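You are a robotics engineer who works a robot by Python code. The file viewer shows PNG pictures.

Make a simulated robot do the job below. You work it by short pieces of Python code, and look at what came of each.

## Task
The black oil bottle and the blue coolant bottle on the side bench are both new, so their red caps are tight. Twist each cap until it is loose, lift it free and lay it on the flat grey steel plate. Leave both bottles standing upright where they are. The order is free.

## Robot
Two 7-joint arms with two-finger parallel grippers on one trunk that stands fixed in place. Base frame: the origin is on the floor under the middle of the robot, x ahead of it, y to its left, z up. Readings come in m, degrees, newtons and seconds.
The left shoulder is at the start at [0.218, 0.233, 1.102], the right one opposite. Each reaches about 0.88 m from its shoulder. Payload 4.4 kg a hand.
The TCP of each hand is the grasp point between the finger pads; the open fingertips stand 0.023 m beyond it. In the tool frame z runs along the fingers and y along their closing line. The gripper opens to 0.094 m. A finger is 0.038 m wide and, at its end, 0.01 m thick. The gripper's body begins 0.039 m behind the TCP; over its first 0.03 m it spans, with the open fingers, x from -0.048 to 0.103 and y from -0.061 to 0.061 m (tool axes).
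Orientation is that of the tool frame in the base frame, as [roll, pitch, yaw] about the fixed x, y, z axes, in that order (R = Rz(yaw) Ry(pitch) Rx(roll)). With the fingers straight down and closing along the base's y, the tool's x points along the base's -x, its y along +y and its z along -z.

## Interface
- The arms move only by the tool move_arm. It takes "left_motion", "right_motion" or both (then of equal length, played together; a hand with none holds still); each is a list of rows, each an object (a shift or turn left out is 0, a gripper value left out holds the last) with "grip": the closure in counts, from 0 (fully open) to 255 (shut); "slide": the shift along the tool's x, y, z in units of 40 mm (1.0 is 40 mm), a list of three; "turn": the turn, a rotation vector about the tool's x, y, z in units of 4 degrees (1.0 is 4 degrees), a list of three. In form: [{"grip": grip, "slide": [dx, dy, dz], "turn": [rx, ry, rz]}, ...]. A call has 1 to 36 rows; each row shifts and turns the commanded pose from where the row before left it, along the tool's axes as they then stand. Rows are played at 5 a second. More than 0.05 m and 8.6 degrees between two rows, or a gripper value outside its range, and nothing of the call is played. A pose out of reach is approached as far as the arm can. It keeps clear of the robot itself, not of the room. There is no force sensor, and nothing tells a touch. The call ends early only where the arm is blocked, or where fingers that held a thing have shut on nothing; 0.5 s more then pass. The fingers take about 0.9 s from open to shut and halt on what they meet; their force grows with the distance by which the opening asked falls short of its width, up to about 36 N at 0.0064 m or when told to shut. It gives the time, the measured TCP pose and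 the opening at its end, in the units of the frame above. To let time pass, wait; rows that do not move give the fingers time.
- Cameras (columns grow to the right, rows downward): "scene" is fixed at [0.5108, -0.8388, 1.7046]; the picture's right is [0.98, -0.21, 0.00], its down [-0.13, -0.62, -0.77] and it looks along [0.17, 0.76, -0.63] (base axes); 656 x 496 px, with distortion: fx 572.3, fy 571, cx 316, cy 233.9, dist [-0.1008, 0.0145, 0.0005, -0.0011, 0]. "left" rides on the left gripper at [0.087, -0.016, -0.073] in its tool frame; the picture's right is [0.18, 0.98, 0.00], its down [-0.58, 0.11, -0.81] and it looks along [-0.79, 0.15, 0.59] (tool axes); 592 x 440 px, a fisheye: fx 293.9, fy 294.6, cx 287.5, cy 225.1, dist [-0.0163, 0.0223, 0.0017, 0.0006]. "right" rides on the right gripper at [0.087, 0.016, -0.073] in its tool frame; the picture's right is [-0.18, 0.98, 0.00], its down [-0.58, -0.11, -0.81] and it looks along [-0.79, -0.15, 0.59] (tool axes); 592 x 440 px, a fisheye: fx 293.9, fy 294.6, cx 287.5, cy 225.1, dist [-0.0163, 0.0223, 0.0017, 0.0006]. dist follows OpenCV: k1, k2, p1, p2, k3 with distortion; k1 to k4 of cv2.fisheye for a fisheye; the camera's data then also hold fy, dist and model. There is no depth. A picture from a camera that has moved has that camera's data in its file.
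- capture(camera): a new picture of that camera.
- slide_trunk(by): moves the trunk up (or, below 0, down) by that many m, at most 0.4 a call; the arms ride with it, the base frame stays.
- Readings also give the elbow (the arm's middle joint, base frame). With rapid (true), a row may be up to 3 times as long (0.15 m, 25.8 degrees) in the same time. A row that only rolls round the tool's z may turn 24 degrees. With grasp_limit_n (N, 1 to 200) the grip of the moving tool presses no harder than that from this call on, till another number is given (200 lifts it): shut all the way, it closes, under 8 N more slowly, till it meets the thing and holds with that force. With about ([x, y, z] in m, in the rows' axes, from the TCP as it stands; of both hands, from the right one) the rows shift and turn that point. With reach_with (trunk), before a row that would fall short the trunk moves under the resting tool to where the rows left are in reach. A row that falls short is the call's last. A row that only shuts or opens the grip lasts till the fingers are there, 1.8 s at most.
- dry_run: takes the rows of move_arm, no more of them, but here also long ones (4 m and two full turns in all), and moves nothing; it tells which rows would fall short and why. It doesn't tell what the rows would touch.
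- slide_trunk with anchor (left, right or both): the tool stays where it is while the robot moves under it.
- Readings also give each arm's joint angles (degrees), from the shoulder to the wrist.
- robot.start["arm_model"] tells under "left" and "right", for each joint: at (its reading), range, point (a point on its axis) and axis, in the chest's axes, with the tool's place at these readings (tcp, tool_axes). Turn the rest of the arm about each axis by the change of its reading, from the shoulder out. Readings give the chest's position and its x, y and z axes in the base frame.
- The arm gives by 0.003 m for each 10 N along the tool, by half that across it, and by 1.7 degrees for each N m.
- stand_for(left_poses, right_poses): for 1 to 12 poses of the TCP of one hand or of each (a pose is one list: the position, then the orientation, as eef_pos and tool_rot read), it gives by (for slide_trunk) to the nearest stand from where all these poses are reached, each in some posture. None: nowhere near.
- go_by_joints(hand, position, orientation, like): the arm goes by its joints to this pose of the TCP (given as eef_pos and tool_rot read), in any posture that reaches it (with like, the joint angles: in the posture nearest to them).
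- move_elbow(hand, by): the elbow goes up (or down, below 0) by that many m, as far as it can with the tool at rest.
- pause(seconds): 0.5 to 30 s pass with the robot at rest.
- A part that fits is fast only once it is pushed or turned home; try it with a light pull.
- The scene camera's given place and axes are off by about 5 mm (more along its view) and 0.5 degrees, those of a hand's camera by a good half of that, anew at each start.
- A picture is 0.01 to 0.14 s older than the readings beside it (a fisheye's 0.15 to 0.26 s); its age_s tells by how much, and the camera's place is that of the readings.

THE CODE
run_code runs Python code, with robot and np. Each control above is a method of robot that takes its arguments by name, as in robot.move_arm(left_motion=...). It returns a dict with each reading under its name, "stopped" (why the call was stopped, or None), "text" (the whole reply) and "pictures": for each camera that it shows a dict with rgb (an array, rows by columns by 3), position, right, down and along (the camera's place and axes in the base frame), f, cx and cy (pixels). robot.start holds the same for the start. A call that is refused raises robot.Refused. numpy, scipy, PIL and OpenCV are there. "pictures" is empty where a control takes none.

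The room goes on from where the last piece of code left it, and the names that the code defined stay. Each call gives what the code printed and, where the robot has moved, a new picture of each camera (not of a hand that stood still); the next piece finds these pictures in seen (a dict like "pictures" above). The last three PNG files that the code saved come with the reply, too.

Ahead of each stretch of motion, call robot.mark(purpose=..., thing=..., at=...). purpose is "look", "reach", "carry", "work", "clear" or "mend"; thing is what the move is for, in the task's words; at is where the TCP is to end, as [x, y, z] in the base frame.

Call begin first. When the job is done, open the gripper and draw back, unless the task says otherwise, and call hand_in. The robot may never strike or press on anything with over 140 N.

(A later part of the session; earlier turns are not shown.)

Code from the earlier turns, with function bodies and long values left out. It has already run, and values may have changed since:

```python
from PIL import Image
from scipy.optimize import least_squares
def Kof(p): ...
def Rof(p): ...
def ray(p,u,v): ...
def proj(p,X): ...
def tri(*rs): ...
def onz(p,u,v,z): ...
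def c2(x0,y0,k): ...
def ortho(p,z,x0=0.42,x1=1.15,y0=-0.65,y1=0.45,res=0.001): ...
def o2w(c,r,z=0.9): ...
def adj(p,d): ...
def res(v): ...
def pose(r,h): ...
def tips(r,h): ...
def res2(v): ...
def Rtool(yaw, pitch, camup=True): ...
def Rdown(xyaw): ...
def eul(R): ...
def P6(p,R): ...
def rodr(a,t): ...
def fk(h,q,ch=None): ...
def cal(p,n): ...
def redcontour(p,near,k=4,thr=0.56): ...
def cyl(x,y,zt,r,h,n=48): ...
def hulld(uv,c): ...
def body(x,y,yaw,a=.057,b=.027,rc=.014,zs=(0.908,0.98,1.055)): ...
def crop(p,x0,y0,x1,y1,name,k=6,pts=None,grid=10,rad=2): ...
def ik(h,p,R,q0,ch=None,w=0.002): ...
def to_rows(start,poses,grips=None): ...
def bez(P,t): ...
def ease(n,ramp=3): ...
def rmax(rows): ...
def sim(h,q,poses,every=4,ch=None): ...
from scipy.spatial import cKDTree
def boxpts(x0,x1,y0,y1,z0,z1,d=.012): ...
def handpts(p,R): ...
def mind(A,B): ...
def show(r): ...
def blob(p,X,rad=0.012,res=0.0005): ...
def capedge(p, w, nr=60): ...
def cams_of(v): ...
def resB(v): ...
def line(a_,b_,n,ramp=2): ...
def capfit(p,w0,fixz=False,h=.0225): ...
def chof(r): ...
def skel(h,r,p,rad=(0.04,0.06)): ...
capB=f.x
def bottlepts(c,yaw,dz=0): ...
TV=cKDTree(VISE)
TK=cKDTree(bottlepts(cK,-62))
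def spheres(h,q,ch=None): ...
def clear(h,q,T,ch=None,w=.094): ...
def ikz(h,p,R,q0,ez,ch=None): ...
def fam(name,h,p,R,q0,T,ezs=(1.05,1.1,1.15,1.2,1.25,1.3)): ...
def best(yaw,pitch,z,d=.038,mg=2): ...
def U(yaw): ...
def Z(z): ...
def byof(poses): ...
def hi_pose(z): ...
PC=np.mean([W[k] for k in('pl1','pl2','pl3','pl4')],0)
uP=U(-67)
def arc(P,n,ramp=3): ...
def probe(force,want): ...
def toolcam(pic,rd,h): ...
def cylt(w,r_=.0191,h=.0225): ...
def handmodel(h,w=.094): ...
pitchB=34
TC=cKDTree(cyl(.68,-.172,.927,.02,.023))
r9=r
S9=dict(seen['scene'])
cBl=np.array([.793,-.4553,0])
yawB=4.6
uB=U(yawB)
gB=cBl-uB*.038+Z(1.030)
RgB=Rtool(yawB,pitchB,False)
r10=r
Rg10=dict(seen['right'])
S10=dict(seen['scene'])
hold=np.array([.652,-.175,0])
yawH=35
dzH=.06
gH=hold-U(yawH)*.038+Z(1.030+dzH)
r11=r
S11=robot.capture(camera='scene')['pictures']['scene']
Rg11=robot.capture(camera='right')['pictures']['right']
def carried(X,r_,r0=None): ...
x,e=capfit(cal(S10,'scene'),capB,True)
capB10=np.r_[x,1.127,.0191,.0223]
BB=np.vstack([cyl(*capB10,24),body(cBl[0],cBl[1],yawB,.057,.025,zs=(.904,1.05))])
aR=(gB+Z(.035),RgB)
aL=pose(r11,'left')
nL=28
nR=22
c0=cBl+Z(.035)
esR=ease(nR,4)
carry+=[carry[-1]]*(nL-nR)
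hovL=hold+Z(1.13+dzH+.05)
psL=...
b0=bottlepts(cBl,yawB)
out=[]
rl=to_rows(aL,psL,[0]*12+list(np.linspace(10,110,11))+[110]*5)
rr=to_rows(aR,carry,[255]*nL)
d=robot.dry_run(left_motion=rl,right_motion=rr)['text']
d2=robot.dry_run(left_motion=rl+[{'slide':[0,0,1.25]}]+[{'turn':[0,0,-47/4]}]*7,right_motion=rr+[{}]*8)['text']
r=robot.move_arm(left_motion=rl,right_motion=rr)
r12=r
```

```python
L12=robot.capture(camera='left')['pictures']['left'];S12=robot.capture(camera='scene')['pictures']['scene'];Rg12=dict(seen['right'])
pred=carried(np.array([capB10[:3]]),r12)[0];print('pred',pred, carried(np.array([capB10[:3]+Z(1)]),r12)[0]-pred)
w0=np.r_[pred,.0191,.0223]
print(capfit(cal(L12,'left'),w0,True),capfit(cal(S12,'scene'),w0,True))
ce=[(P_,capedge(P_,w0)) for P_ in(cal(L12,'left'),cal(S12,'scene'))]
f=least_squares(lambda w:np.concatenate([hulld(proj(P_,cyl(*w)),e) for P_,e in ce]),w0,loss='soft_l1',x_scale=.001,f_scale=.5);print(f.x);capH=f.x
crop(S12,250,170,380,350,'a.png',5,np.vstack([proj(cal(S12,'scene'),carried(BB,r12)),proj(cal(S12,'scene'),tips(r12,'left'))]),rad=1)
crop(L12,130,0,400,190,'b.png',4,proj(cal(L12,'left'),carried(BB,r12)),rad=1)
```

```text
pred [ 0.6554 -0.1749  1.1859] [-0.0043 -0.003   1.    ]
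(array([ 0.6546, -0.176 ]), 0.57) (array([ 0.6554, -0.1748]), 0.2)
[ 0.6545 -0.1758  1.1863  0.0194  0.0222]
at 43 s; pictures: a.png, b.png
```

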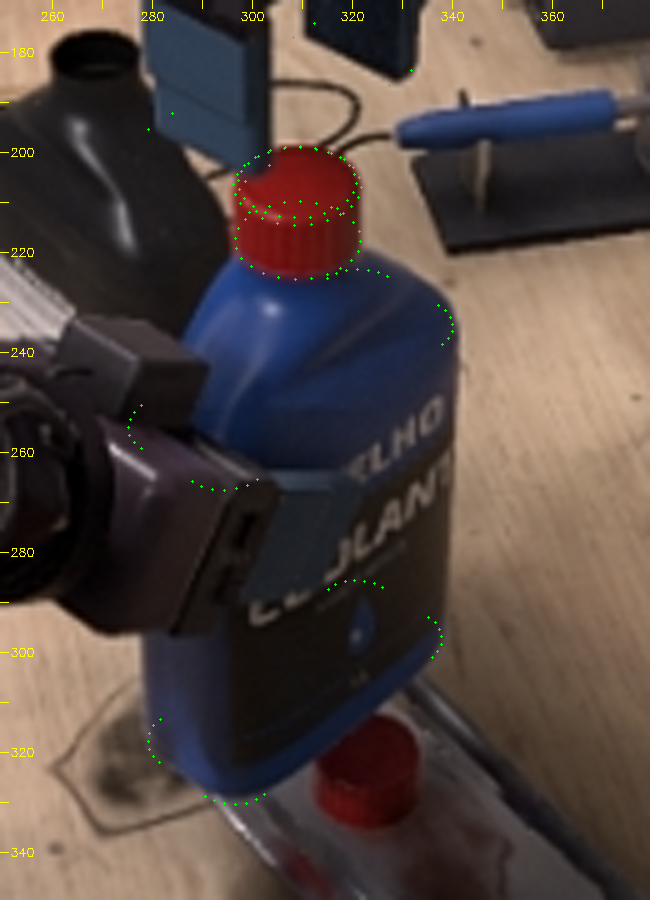

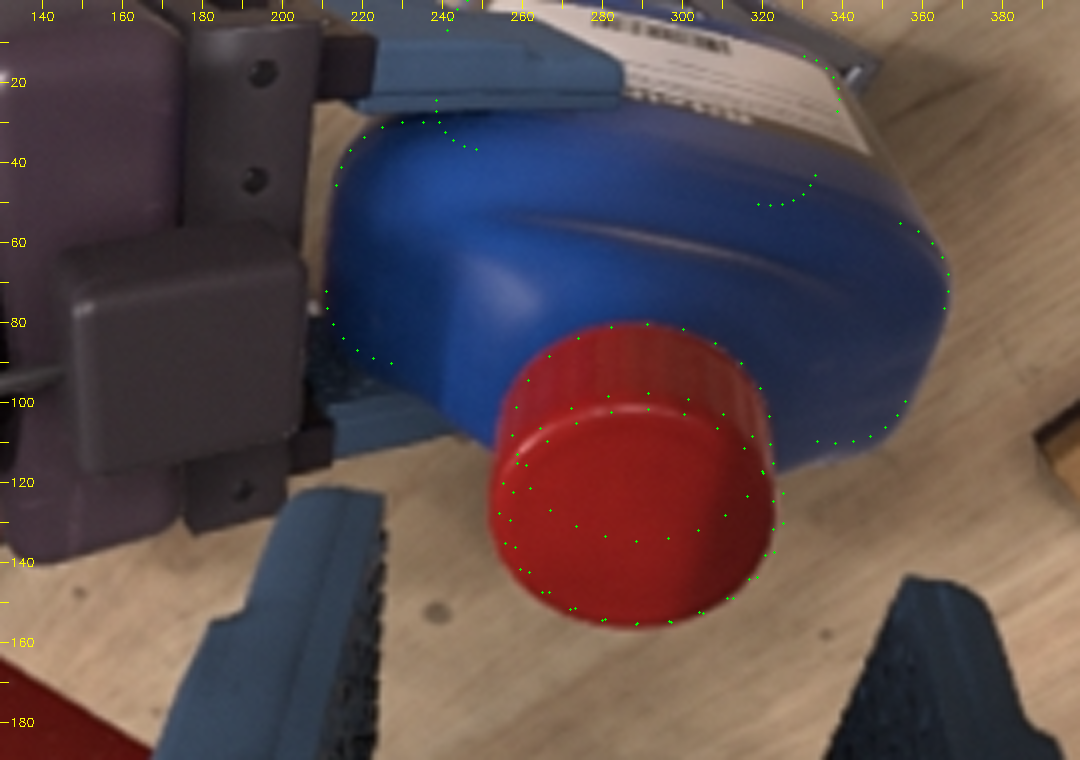

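```python
aL=(np.array([.6514,-.1743,1.2394]),Rdown(127.))
gC=np.array([.6547,-.1756,1.189])
rl=to_rows(aL,line(aL,(gC,Rdown(118.)),5),[110]*5)+[{'grip':255}]
d=robot.dry_run(left_motion=rl+[{'turn':[0,0,-42/4]}]*8)['text'];print(d)
assert robot.dry_run(left_motion=rl)['text'].startswith('every')
robot.mark(purpose='reach',thing='red cap of the blue coolant bottle',at=list(map(float,gC)))
r=robot.move_arm(left_motion=rl);show(r);r13=r
L13=robot.capture(camera='left')['pictures']['left'];S13=robot.capture(camera='scene')['pictures']['scene']
x,e=capfit(cal(L13,'left'),capH);pp,RR=pose(r,'left');print(x,e,RR.T@(x-pp))
x,e=capfit(cal(L13,'left'),capH,True);print(x,e,RR.T@(np.r_[x,capH[2]]-pp))
```

```text
every row is in reach
{'stopped': None, 'time': 45.9, 'left_eef_pos': [0.6541, -0.1759, 1.1889], 'left_tool_rot': [179.8, -0.3, 117.9], 'left_gripper_width': 0.0386, 'left_joint angles': [147.4, 22.0, -71.6, 62.5, -70.7, 104.9, -165.3], 'left_elbow': [0.5469, 0.1388, 1.2535], 'right_eef_pos': [0.6223, -0.1961, 1.0882], 'right_tool_rot': [-179.7, 56.3, -144.8], 'right_gripper_width': 0.0569, 'right_joint angles': [148.5, 102.2, -103.9, 140.2, 65.9, -38.6, 52.2], 'right_elbow': [0.3364, -0.5736, 1.2125], "left joints allow a turn about the tool's z of": [0.0, -350.0], 'trunk travel left (down, up)': [-0.094, 0.294], 'chest position': [0.1711, -0.0009, 1.0835], 'chest axes': [[0.8394, 0.0001, -0.5435], [0.0, 1.0, 0.0001], [0.5435, -0.0001, 0.8394]]}
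[ 0.6534 -0.1758  1.1857] 0.25 [ 0.0004 -0.0006  0.0032]
[ 0.6531 -0.1753] 0.47 [ 0.001  -0.0007  0.0026]
at 46 s; pictures: scene, left
```

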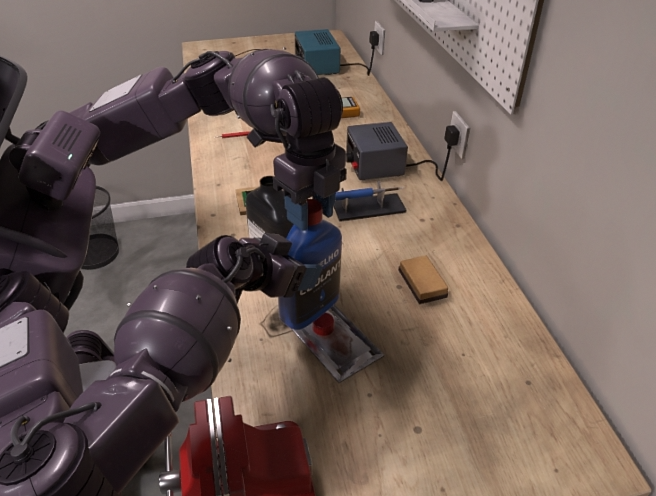

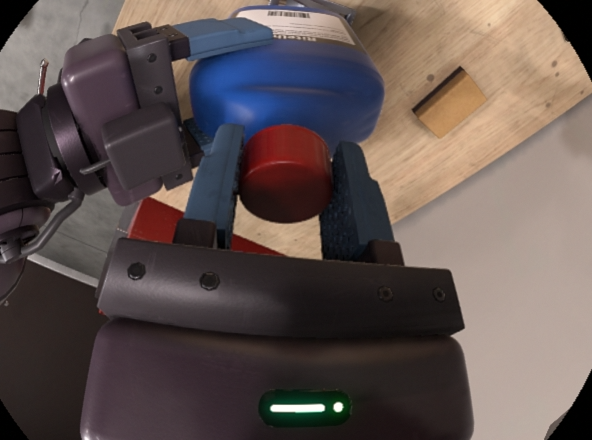

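```python
turns=[3,5,7,10,14]+[20]*14+[11,5]
rl=[{'grip':255,'turn':[0,0,-a_/4],'slide':[0,0,-a_/360*.0037/.04]} for a_ in turns]
d=robot.dry_run(left_motion=rl)['text'];print(sum(turns),d);assert d.startswith('every')
robot.mark(purpose='work',thing='red cap of the blue coolant bottle',at=list(map(float,gC+Z(.0035))))
r=robot.move_arm(left_motion=rl);show(r);r14=r
L14=robot.capture(camera='left')['pictures']['left'];S14=robot.capture(camera='scene')['pictures']['scene'];Rg14=robot.capture(camera='right')['pictures']['right']
Image.fromarray(np.hstack([crop(P_,250,170,380,350,None,5) for P_ in(S13,S14)])).save('a.png')
Image.fromarray(np.hstack([crop(P_,170,0,400,240,None,3) for P_ in(L13,L14)])).save('b.png')
Image.fromarray(np.hstack([Rg12['rgb'],Rg14['rgb']])).save('c.png')
```

```text
335 every row is in reach
{'stopped': None, 'time': 50.5, 'left_eef_pos': [0.655, -0.1767, 1.1907], 'left_tool_rot': [-179.7, 0.1, 92.9], 'left_gripper_width': 0.0386, 'left_joint angles': [163.6, 22.9, -102.8, 62.2, -43.2, 89.5, 159.2], 'left_elbow': [0.4945, 0.1328, 1.3335], 'right_eef_pos': [0.6222, -0.1959, 1.0884], 'right_tool_rot': [179.9, 55.9, -145.2], 'right_gripper_width': 0.0569, 'right_joint angles': [148.4, 102.0, -103.9, 140.1, 66.2, -38.7, 52.3], 'right_elbow': [0.3372, -0.5703, 1.2118], "left joints allow a turn about the tool's z of": [340.0, -10.0], 'trunk travel left (down, up)': [-0.094, 0.294], 'chest position': [0.1706, -0.001, 1.0839], 'chest axes': [[0.8403, 0.0001, -0.5421], [0.0, 1.0, 0.0002], [0.5421, -0.0002, 0.8403]]}
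at 50 s; pictures: scene, left, a.png, b.png, c.png
```

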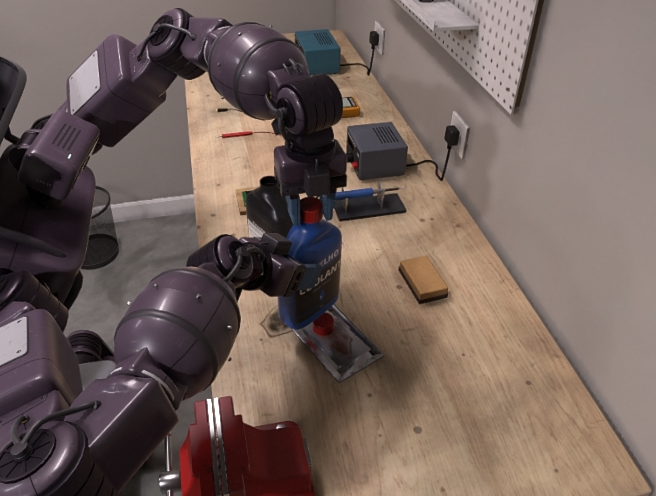

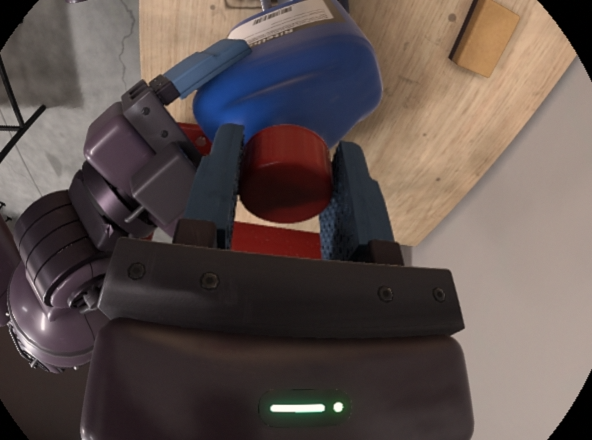

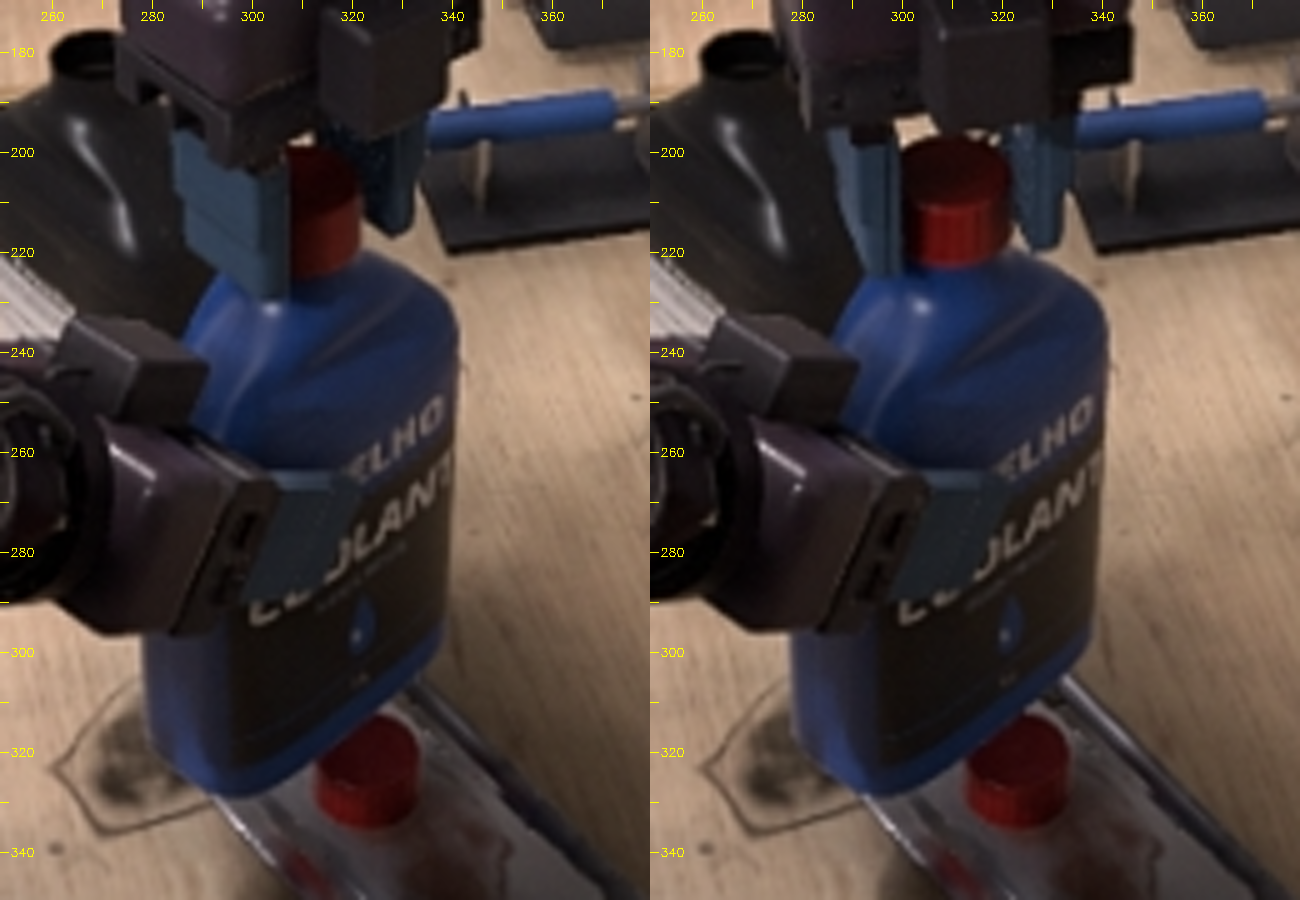

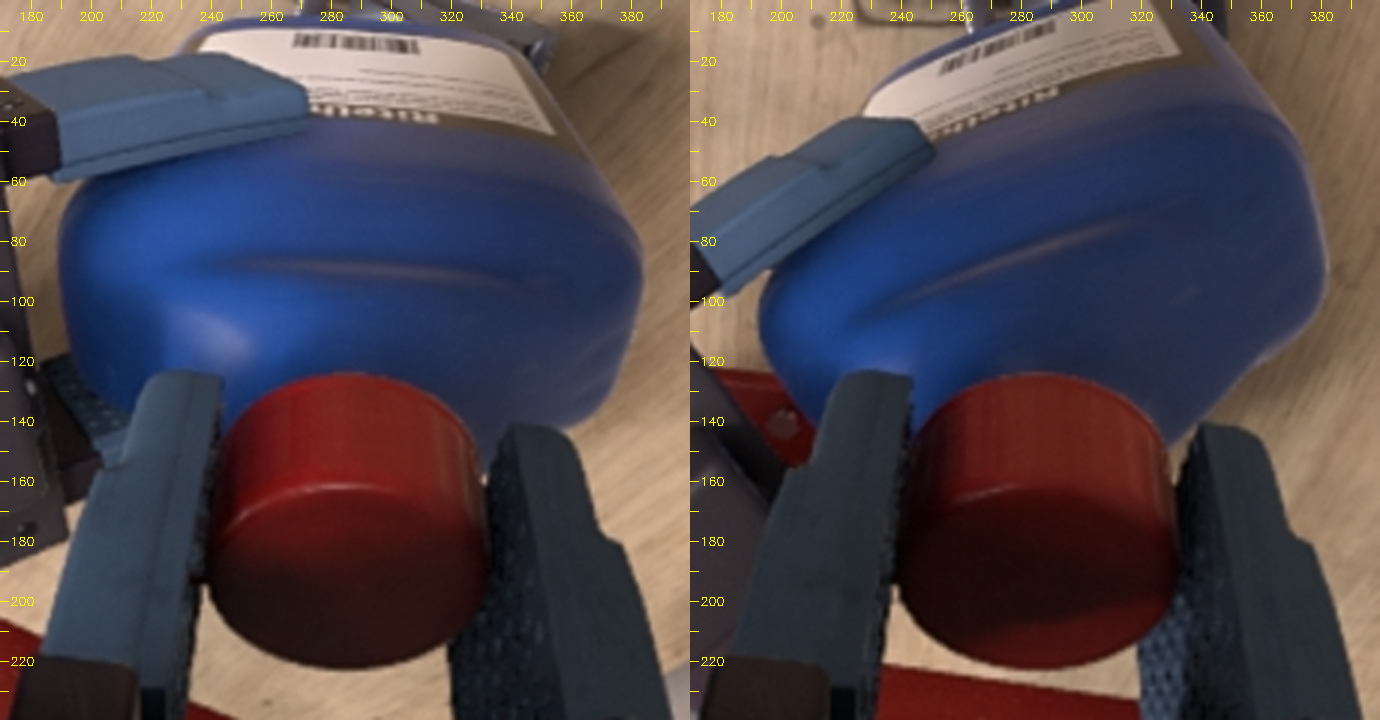

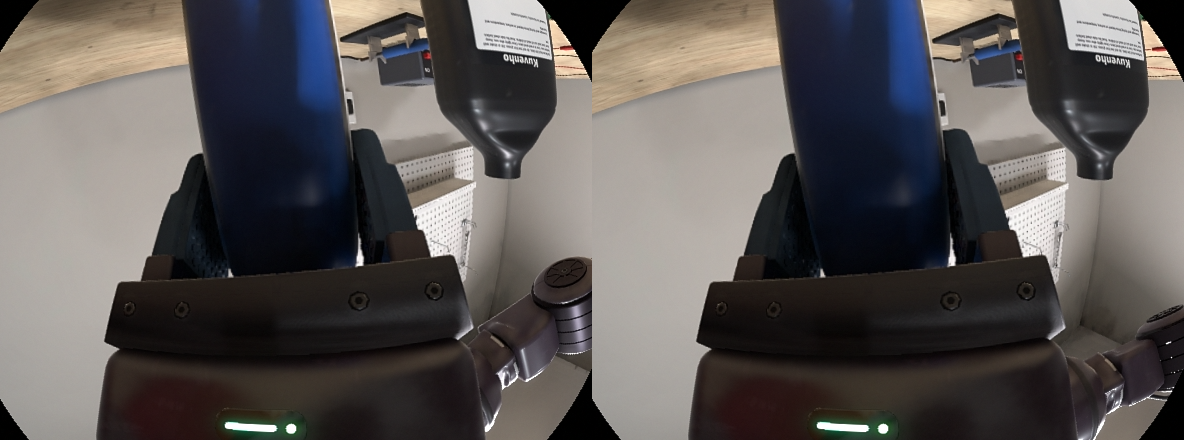

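```python
CH=chof(r14)
# black bottle as it stands now (open)
def openbottle(c,yaw):
    b=bottlepts(c,yaw);b=b[b[:,2]<1.08]
    return np.vstack([b,cyl(c[0],c[1],1.112,.016,.012,16),cyl(c[0],c[1],1.092,.024,.004,16)])
P_=cal(S9,'scene');P2=cal(Rg14,'right')
ob=np.vstack([body(.6195,.013,-63,.056,.026,zs=(.904,1.05)),cyl(.6195,.013,1.111,.015,.01,24)])
Image.fromarray(np.hstack([crop(P_,235,165,315,290,None,6,proj(P_,ob),rad=1),crop(P2,400,0,580,250,None,3,proj(P2,ob),rad=1)])).save('a.png')
TK=cKDTree(openbottle([.6195,.013],-63))
x,e=capfit(P_,[.68,-.172,.926,.0191,.0223],True);print('cap 1',x);c1=np.r_[x,0]
nP=np.cross([0,0,1],uP)
for al,ac in((.035,0),(.035,-.012),(.045,-.012)):
    t_=np.r_[(PC+uP*al+nP*ac)[:2],.929]
    fam(f'{t_}','left',t_,Rdown(85),[150,15,-110,55,-50,70,160],TK,(1.15,1.18,1.2,1.22,1.24,1.26))
    print(robot.stand_for(left_poses=[P6(t_,Rdown(85))])['by'])
t_=np.r_[(PC+uP*.04+nP*-.01)[:2],.929]
aL=pose(r14,'left');q=np.array(r14['left_joint angles'])
pl=[(p_,Rdown(90)) for p_ in np.linspace(aL[0],t_,8)[1:]]
for p_,R_ in pl:
    q,e=ik('left',p_,R_,q);print(p_.round(3),q.round(0),fk('left',q)[2][3].round(3),clear('left',q,TK))
aR=pose(r14,'right')
print(robot.dry_run(left_motion=[{}]+to_rows(aL,pl),right_motion=to_rows(aR,[(gB+Z(.04),RgB)])+[{}]*7)['text'])
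P_=cal(S14,'scene');crop(P_,130,0,380,230,'b.png',4,proj(P_,skel('left',r14,P_,(.05,.065))))
```

```text
cap 1 [ 0.6799 -0.1745]
[ 0.7078 -0.2362  0.929 ]
   [137.   8. -98.  51. -66.  78. 153.] 0.0 [0.553 0.069 1.15 ] (-0.017, 0.088)
   [ 144.    6. -112.   51.  -51.   72.  149.] 0.0 [0.539 0.054 1.18 ] (0.013, 0.088)
   [ 149.    4. -123.   51.  -37.   67.  144.] 0.0 [0.523 0.036 1.2  ] (0.039, 0.088)
   [ 156.   -4. -146.   50.   -7.   63.  132.] 0.0 [ 0.484 -0.004  1.22 ] (0.07, 0.088)
   [ 157.   -5. -147.   51.   -6.   63.  131.] 0.001 [ 0.482 -0.007  1.221] (0.071, 0.088)
   [ 157.   -5. -147.   51.   -6.   63.  131.] 0.001 [ 0.482 -0.006  1.221] (0.071, 0.088)
None
[ 0.6967 -0.2409  0.929 ]
   [137.   8. -97.  53. -67.  78. 155.] 0.0 [0.554 0.07  1.15 ] (-0.017, 0.087)
   [ 143.    7. -110.   53.  -53.   72.  152.] 0.0 [0.54  0.056 1.18 ] (0.013, 0.087)
   [ 148.    5. -120.   53.  -41.   68.  147.] 0.0 [0.525 0.04  1.2  ] (0.037, 0.087)
   [ 154.   -0. -135.   53.  -21.   63.  139.] 0.0 [0.499 0.013 1.22 ] (0.063, 0.087)
   [ 158.   -5. -147.   53.   -5.   62.  132.] 0.0 [ 0.475 -0.011  1.227] (0.078, 0.087)
   [ 158.   -5. -147.   53.   -5.   62.  132.] 0.001 [ 0.475 -0.011  1.227] (0.078, 0.087)
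None
[ 0.7007 -0.2501  0.929 ]
   [138.   6. -99.  49. -64.  78. 153.] 0.0 [0.546 0.055 1.15 ] (-0.013, 0.097)
   [ 145.    4. -114.   49.  -48.   72.  148.] 0.0 [0.53  0.039 1.18 ] (0.022, 0.097)
   [ 150.    1. -127.   49.  -31.   67.  143.] 0.0 [0.511 0.019 1.2  ] (0.051, 0.097)
   [ 157.   -6. -147.   48.   -5.   64.  132.] 0.0 [ 0.477 -0.015  1.214] (0.078, 0.097)
   [ 157.   -6. -147.   48.   -5.   64.  132.] 0.001 [ 0.477 -0.015  1.214] (0.078, 0.097)
   [ 157.   -6. -147.   48.   -5.   64.  132.] 0.002 [ 0.477 -0.015  1.215] (0.078, 0.097)
None
[ 0.662 -0.186  1.153] [ 161.   21. -103.   63.  -45.   86.  157.] [0.506 0.124 1.316] (0.151, 0.124)
[ 0.668 -0.196  1.116] [ 158.   20. -104.   63.  -46.   83.  158.] [0.515 0.115 1.298] (0.125, 0.103)
[ 0.675 -0.206  1.079] [ 156.   17. -106.   63.  -48.   80.  158.] [0.522 0.104 1.279] (0.099, 0.091)
[ 0.681 -0.216  1.041] [ 153.   15. -107.   61.  -49.   78.  158.] [0.529 0.092 1.257] (0.075, 0.075)
[ 0.688 -0.225  1.004] [ 150.   12. -108.   59.  -50.   75.  157.] [0.534 0.079 1.233] (0.055, 0.069)
[ 0.694 -0.235  0.966] [ 147.    9. -109.   55.  -51.   74.  157.] [0.537 0.064 1.206] (0.038, 0.079)
[ 0.701 -0.245  0.929] [ 143.    6. -110.   51.  -52.   72.  155.] [0.537 0.049 1.177] (0.013, 0.09)
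left hand would fall short: row 8 (row 8: the arm would meet the robot's body; short by 0.039 m and 0.0 degrees; the last pose is in reach with the trunk moved by -0.05 m; with reach_with the robot looks for a place from which the rows are in reach)
at 50 s; pictures: scene, a.png, b.png
```

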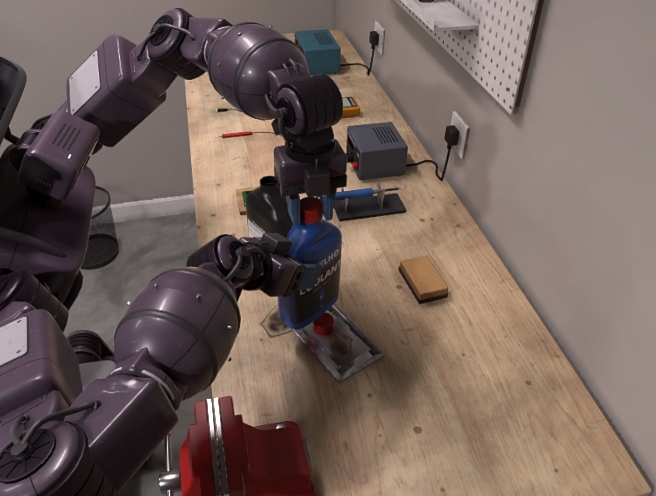

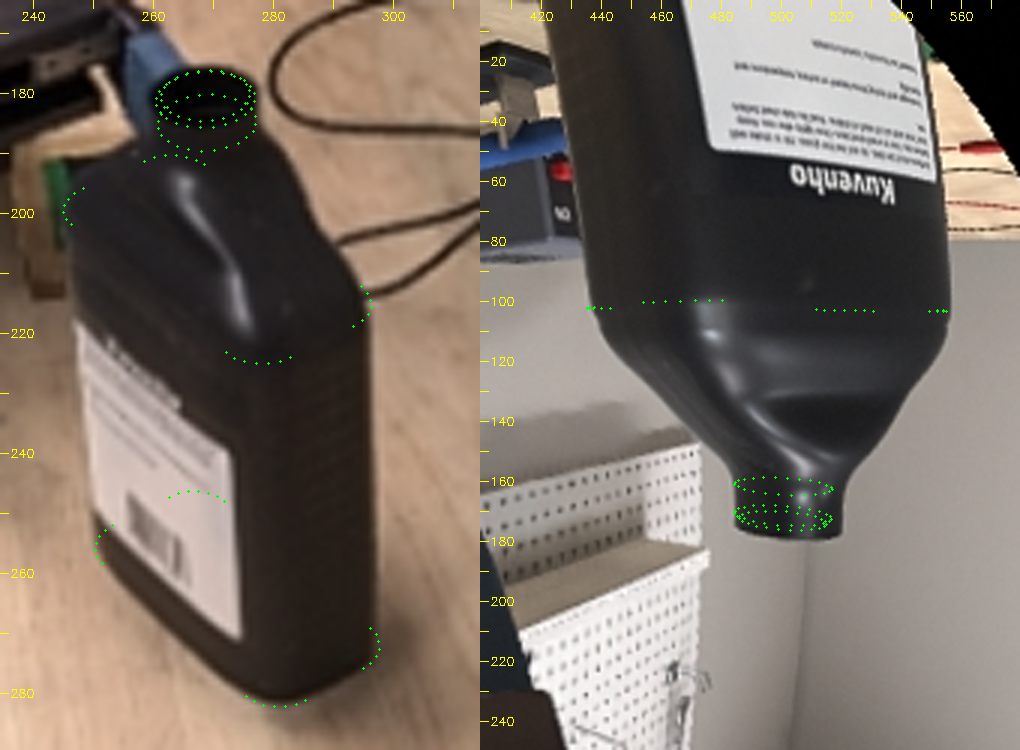

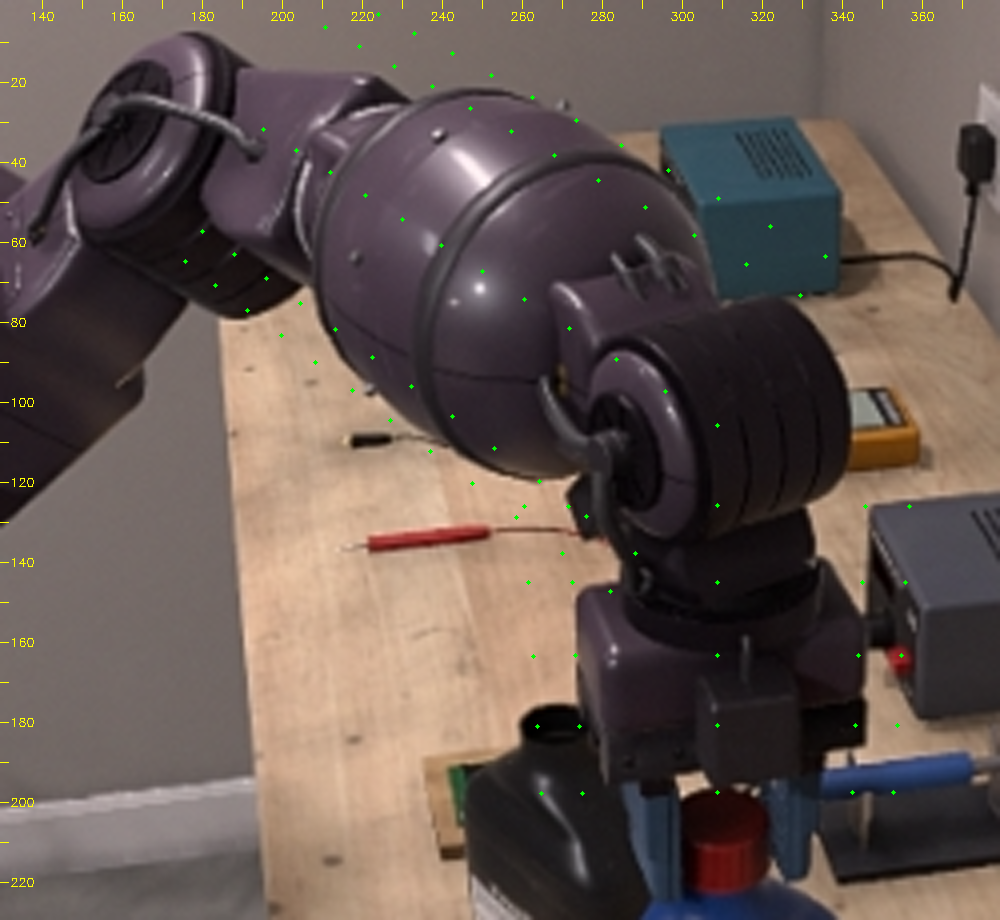

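```python
rl=[{'grip':255,'turn':[0,0,-1.25],'slide':[0,0,-.001/.04]},{'turn':[0,0,-1],'slide':[0,0,-.002/.04]},{'slide':[0,0,-.002/.04]}]
d=robot.dry_run(left_motion=rl)['text'];assert d.startswith('every'),d
robot.mark(purpose='work',thing='red cap of the blue coolant bottle',at=list(map(float,gC+Z(.008))))
r=robot.move_arm(left_motion=rl);show(r);r15=r
L15=robot.capture(camera='left')['pictures']['left'];S15=robot.capture(camera='scene')['pictures']['scene']
Image.fromarray(np.hstack([crop(P_,270,180,350,290,None,6) for P_ in(S13,S14,S15)])).save('a.png')
Image.fromarray(np.hstack([crop(P_,170,0,400,240,None,3) for P_ in(L14,L15)])).save('b.png')
```

```text
{'stopped': None, 'time': 51.3, 'left_eef_pos': [0.6547, -0.1748, 1.1967], 'left_tool_rot': [179.9, 0.3, 101.7], 'left_gripper_width': 0.0386, 'left_joint angles': [164.7, 22.8, -104.2, 61.9, -41.9, 89.1, 167.3], 'left_elbow': [0.4917, 0.1323, 1.3397], 'right_eef_pos': [0.6221, -0.1959, 1.0886], 'right_tool_rot': [179.9, 55.9, -145.2], 'right_gripper_width': 0.0569, 'right_joint angles': [148.4, 102.1, -103.9, 140.1, 66.2, -38.7, 52.3], 'right_elbow': [0.3391, -0.5702, 1.2144], "left joints allow a turn about the tool's z of": [350.0, -10.0], 'trunk travel left (down, up)': [-0.094, 0.294], 'chest position': [0.1706, -0.0009, 1.0839], 'chest axes': [[0.8403, 0.0001, -0.5421], [0.0, 1.0, 0.0001], [0.5421, -0.0001, 0.8403]]}
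at 51 s; pictures: scene, left, a.png, b.png
```

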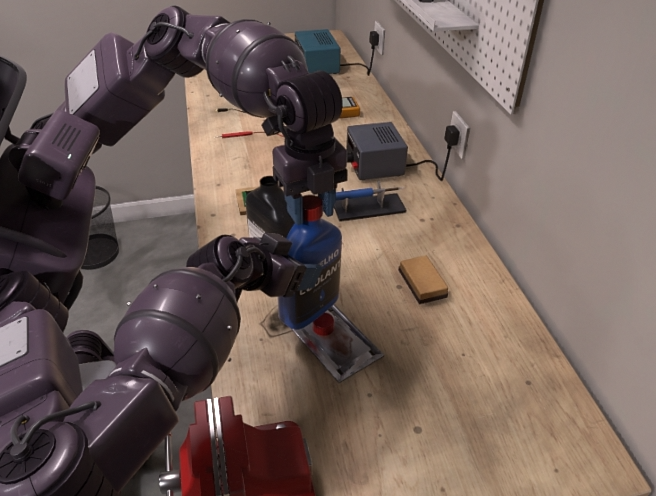

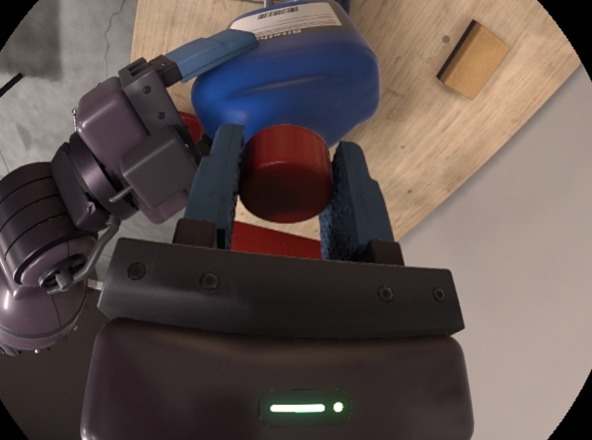

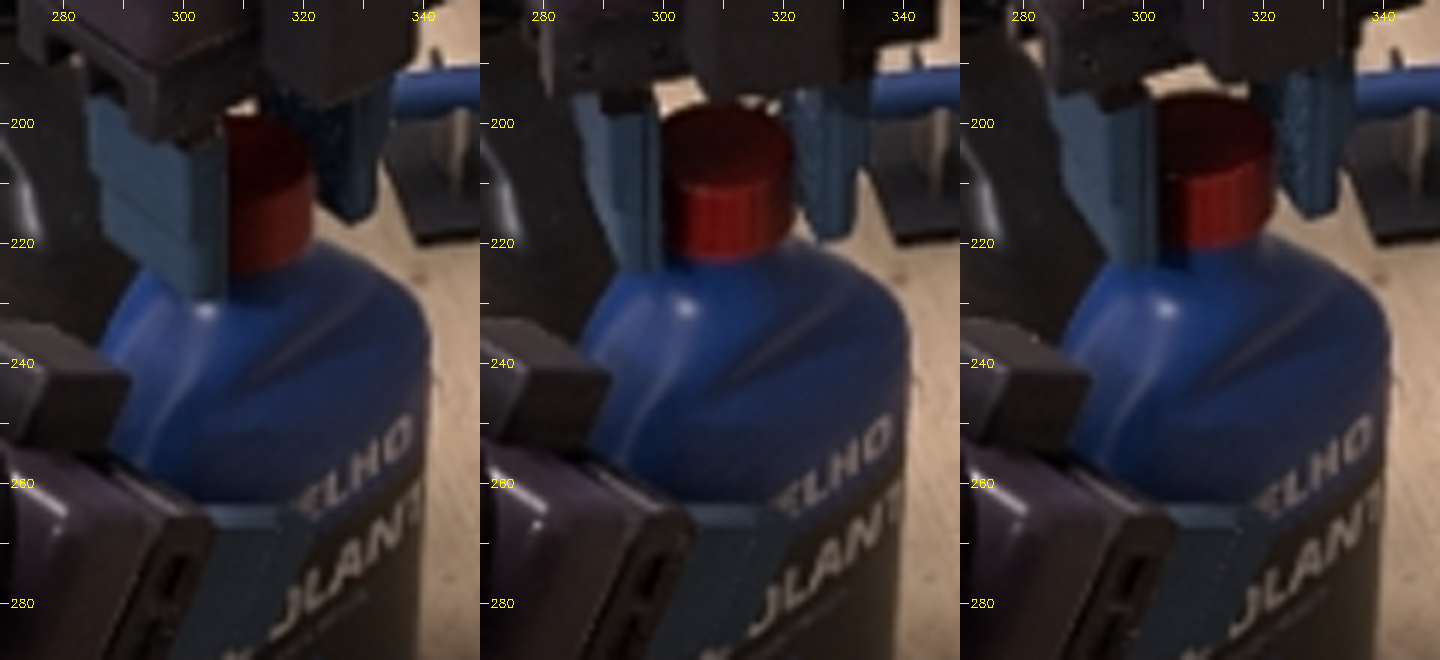

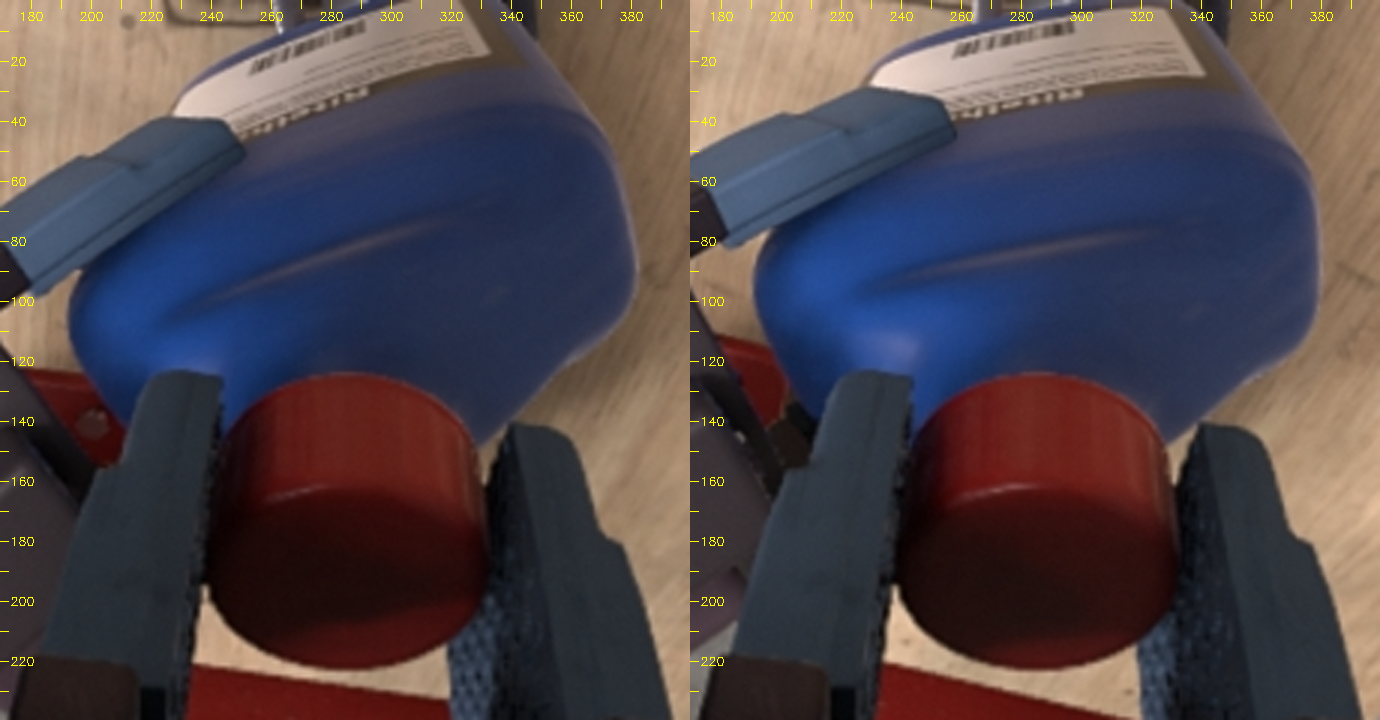

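```python
robot.mark(purpose='clear',thing='red cap of the blue coolant bottle',at=list(map(float,gC+Z(.003))))
r=robot.move_arm(left_motion=[{'grip':255,'slide':[0,0,.003/.04]},{'slide':[0,0,.002/.04]},{'grip':110}]);show(r);r16=r
L16=robot.capture(camera='left')['pictures']['left'];S16=robot.capture(camera='scene')['pictures']['scene']
Image.fromarray(np.hstack([crop(P_,270,180,350,290,None,6) for P_ in(S12,S14,S16)])).save('a.png')
print(capfit(cal(L16,'left'),np.r_[capH[:2],1.189,.0191,.0223]),carried(np.array([capB10[:3]]),r16))
```

```text
{'stopped': None, 'time': 52.4, 'left_eef_pos': [0.6545, -0.176, 1.1914], 'left_tool_rot': [179.9, 0.2, 102.2], 'left_gripper_width': 0.0535, 'left_joint angles': [164.5, 22.9, -104.3, 62.6, -42.0, 88.5, 167.9], 'left_elbow': [0.4932, 0.1328, 1.3394], 'right_eef_pos': [0.6224, -0.1961, 1.0883], 'right_tool_rot': [179.9, 56.1, -145.4], 'right_gripper_width': 0.0565, 'right_joint angles': [148.4, 102.1, -103.9, 140.1, 66.1, -38.6, 52.4], 'right_elbow': [0.3361, -0.5719, 1.2089], "left joints allow a turn about the tool's z of": [350.0, -10.0], 'trunk travel left (down, up)': [-0.094, 0.294], 'chest position': [0.1708, -0.001, 1.0838], 'chest axes': [[0.8401, 0.0001, -0.5424], [0.0, 1.0, 0.0002], [0.5424, -0.0002, 0.8401]]}
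(array([ 0.6539, -0.175 ,  1.1904]), 0.31) [[ 0.6558 -0.1754  1.1859]]
at 52 s; pictures: scene, left, a.png
```

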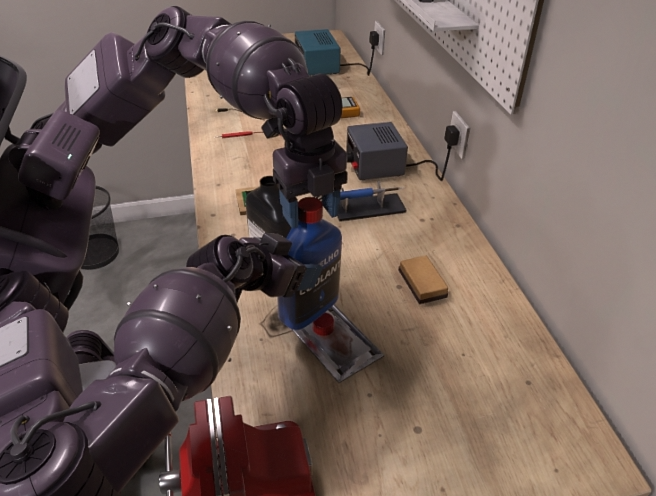

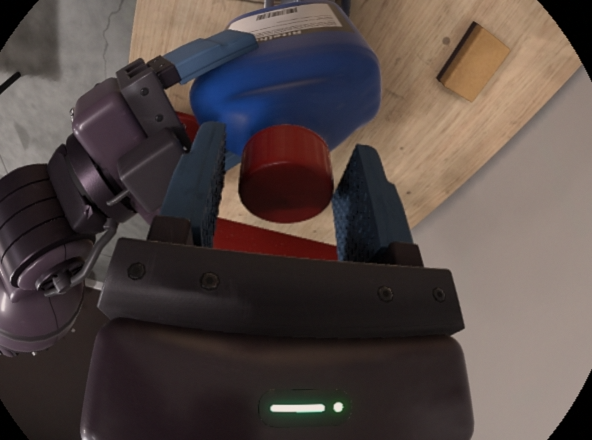

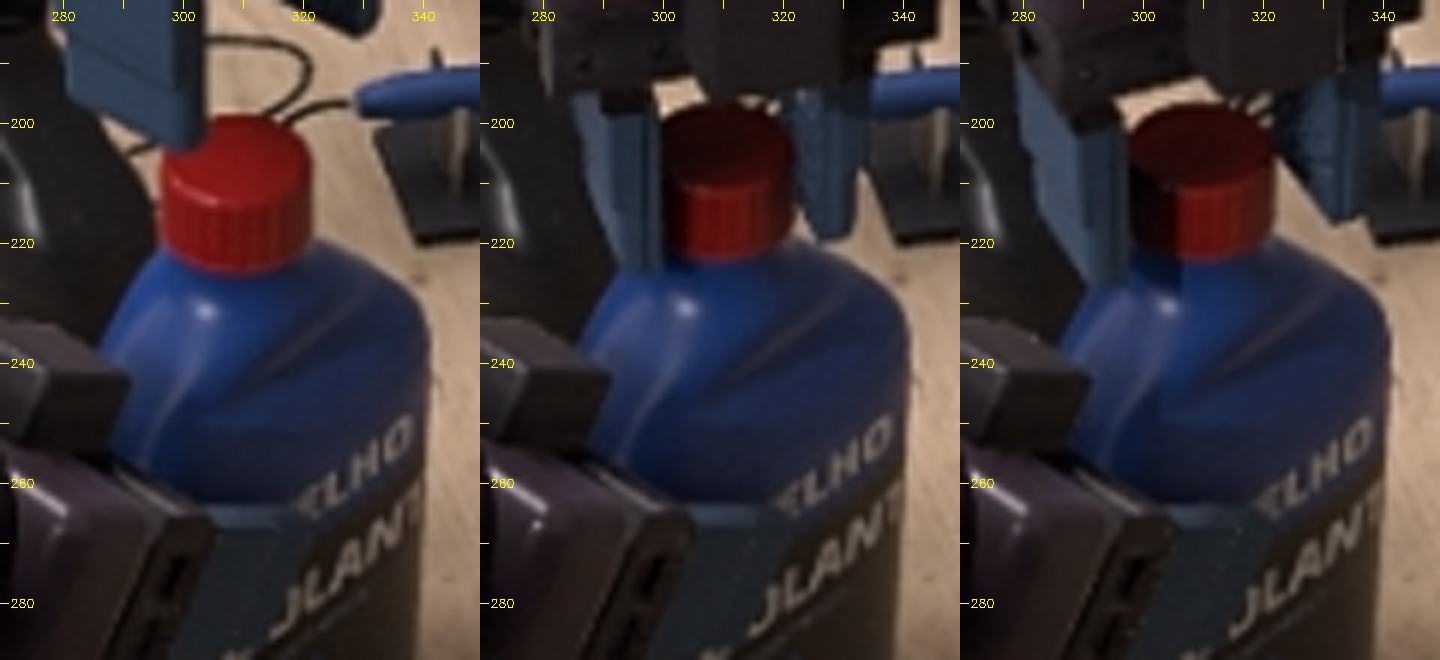

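```python
aR=carry[-1];aL=pose(r16,'left')
nR=25;esR=ease(nR,4)
pathR=arc([hold+Z(dzH),hold+Z(dzH+.01)+[.06,-.10,0],cBl+Z(.075)+[0,.03,0],cBl+Z(.07),cBl+Z(.005)],nR,4)
fr=np.array([1-np.linalg.norm((p_-cBl)[:2])/np.linalg.norm((hold-cBl)[:2]) for p_ in pathR])
back=[aR]*4+[(p_-U(y_)*.038+Z(1.030),Rtool(y_,pitchB-.5,False)) for p_,y_ in zip(pathR,yawB+(yawH-yawB)*(1-fr)**1.3)]+[(gB+Z(.002),Rtool(yawB,pitchB-.4,False)),(gB,RgB)]
upL=aL[0]+Z(.036);restL=np.array([.535,.06,1.27])
pl=[(aL[0]+Z(.007),aL[1]),(aL[0]+Z(.02),aL[1]),(upL,aL[1])]+[(p_,Rdown(102-35*e)) for p_,e in zip(arc([upL,upL+Z(.04),restL+[.03,-.08,0],restL],14,1),ease(14,1))]
pl+=[pl[-1]]*(len(back)-len(pl));out=[]
for (pl_,Rl_),(pr_,Rr_) in zip(pl,back):
    bp=(b0-gB)@RgB@Rr_.T+pr_;hl=handmodel('left',.053)@Rl_.T+pl_;hr=handmodel('right',.057)@Rr_.T+pr_
    out.append((mind(hl,bp),mind(hl,hr),round(TK.query(hl)[0].min(),3),round(TK.query(bp)[0].min(),3),round(TV.query(hr)[0].min(),3),round(TC.query(bp)[0].min(),3)))
print(np.min(out[3:],0))
rl=to_rows(aL,pl,[110]*3+list(np.linspace(100,0,8))+[0]*(len(pl)-11));rr=to_rows(aR,back,[255]*len(back))
d=robot.dry_run(left_motion=rl,right_motion=rr)['text'];print(d,rmax(rl),rmax(rr),len(rr))
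assert d.startswith('every') and np.min(out[3:])>.015
robot.mark(purpose='carry',thing='blue coolant bottle',at=list(map(float,gB)))
r=robot.move_arm(left_motion=rl,right_motion=rr);show(r);r17=r
S17=robot.capture(camera='scene')['pictures']['scene']
Image.fromarray(np.hstack([crop(P_,380,320,520,490,None,5,proj(cal(P_,'scene'),BB),rad=1) for P_ in(S10,S17)])).save('a.png')
```

```text
[0.028 0.053 0.134 0.09  0.018 0.035]
every row is in reach (np.float64(0.0213), np.float64(2.69)) (np.float64(0.0164), np.float64(2.01)) 31
{'stopped': None, 'time': 59.0, 'left_eef_pos': [0.5369, 0.0606, 1.2712], 'left_tool_rot': [-179.8, -0.4, 66.7], 'left_gripper_width': 0.0941, 'left_joint angles': [161.4, 62.7, -80.5, 104.7, -46.9, 102.5, 148.2], 'left_elbow': [0.4666, 0.3853, 1.3428], 'right_eef_pos': [0.7565, -0.4584, 1.0283], 'right_tool_rot': [179.8, 56.1, -175.7], 'right_gripper_width': 0.0565, 'right_joint angles': [131.4, 108.4, -105.6, 109.9, 62.8, -29.6, 46.9], 'right_elbow': [0.3005, -0.5885, 1.1854], "left joints allow a turn about the tool's z of": [330.0, -20.0], "right joints allow a turn about the tool's z of": [120.0, -210.0], 'trunk travel left (down, up)': [-0.094, 0.294], 'chest position': [0.17, 0.0003, 1.0866], 'chest axes': [[0.8429, 0.0001, -0.538], [0.0, 1.0, 0.0002], [0.538, -0.0002, 0.8429]]}
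at 59 s; pictures: scene, right, left, a.png
```

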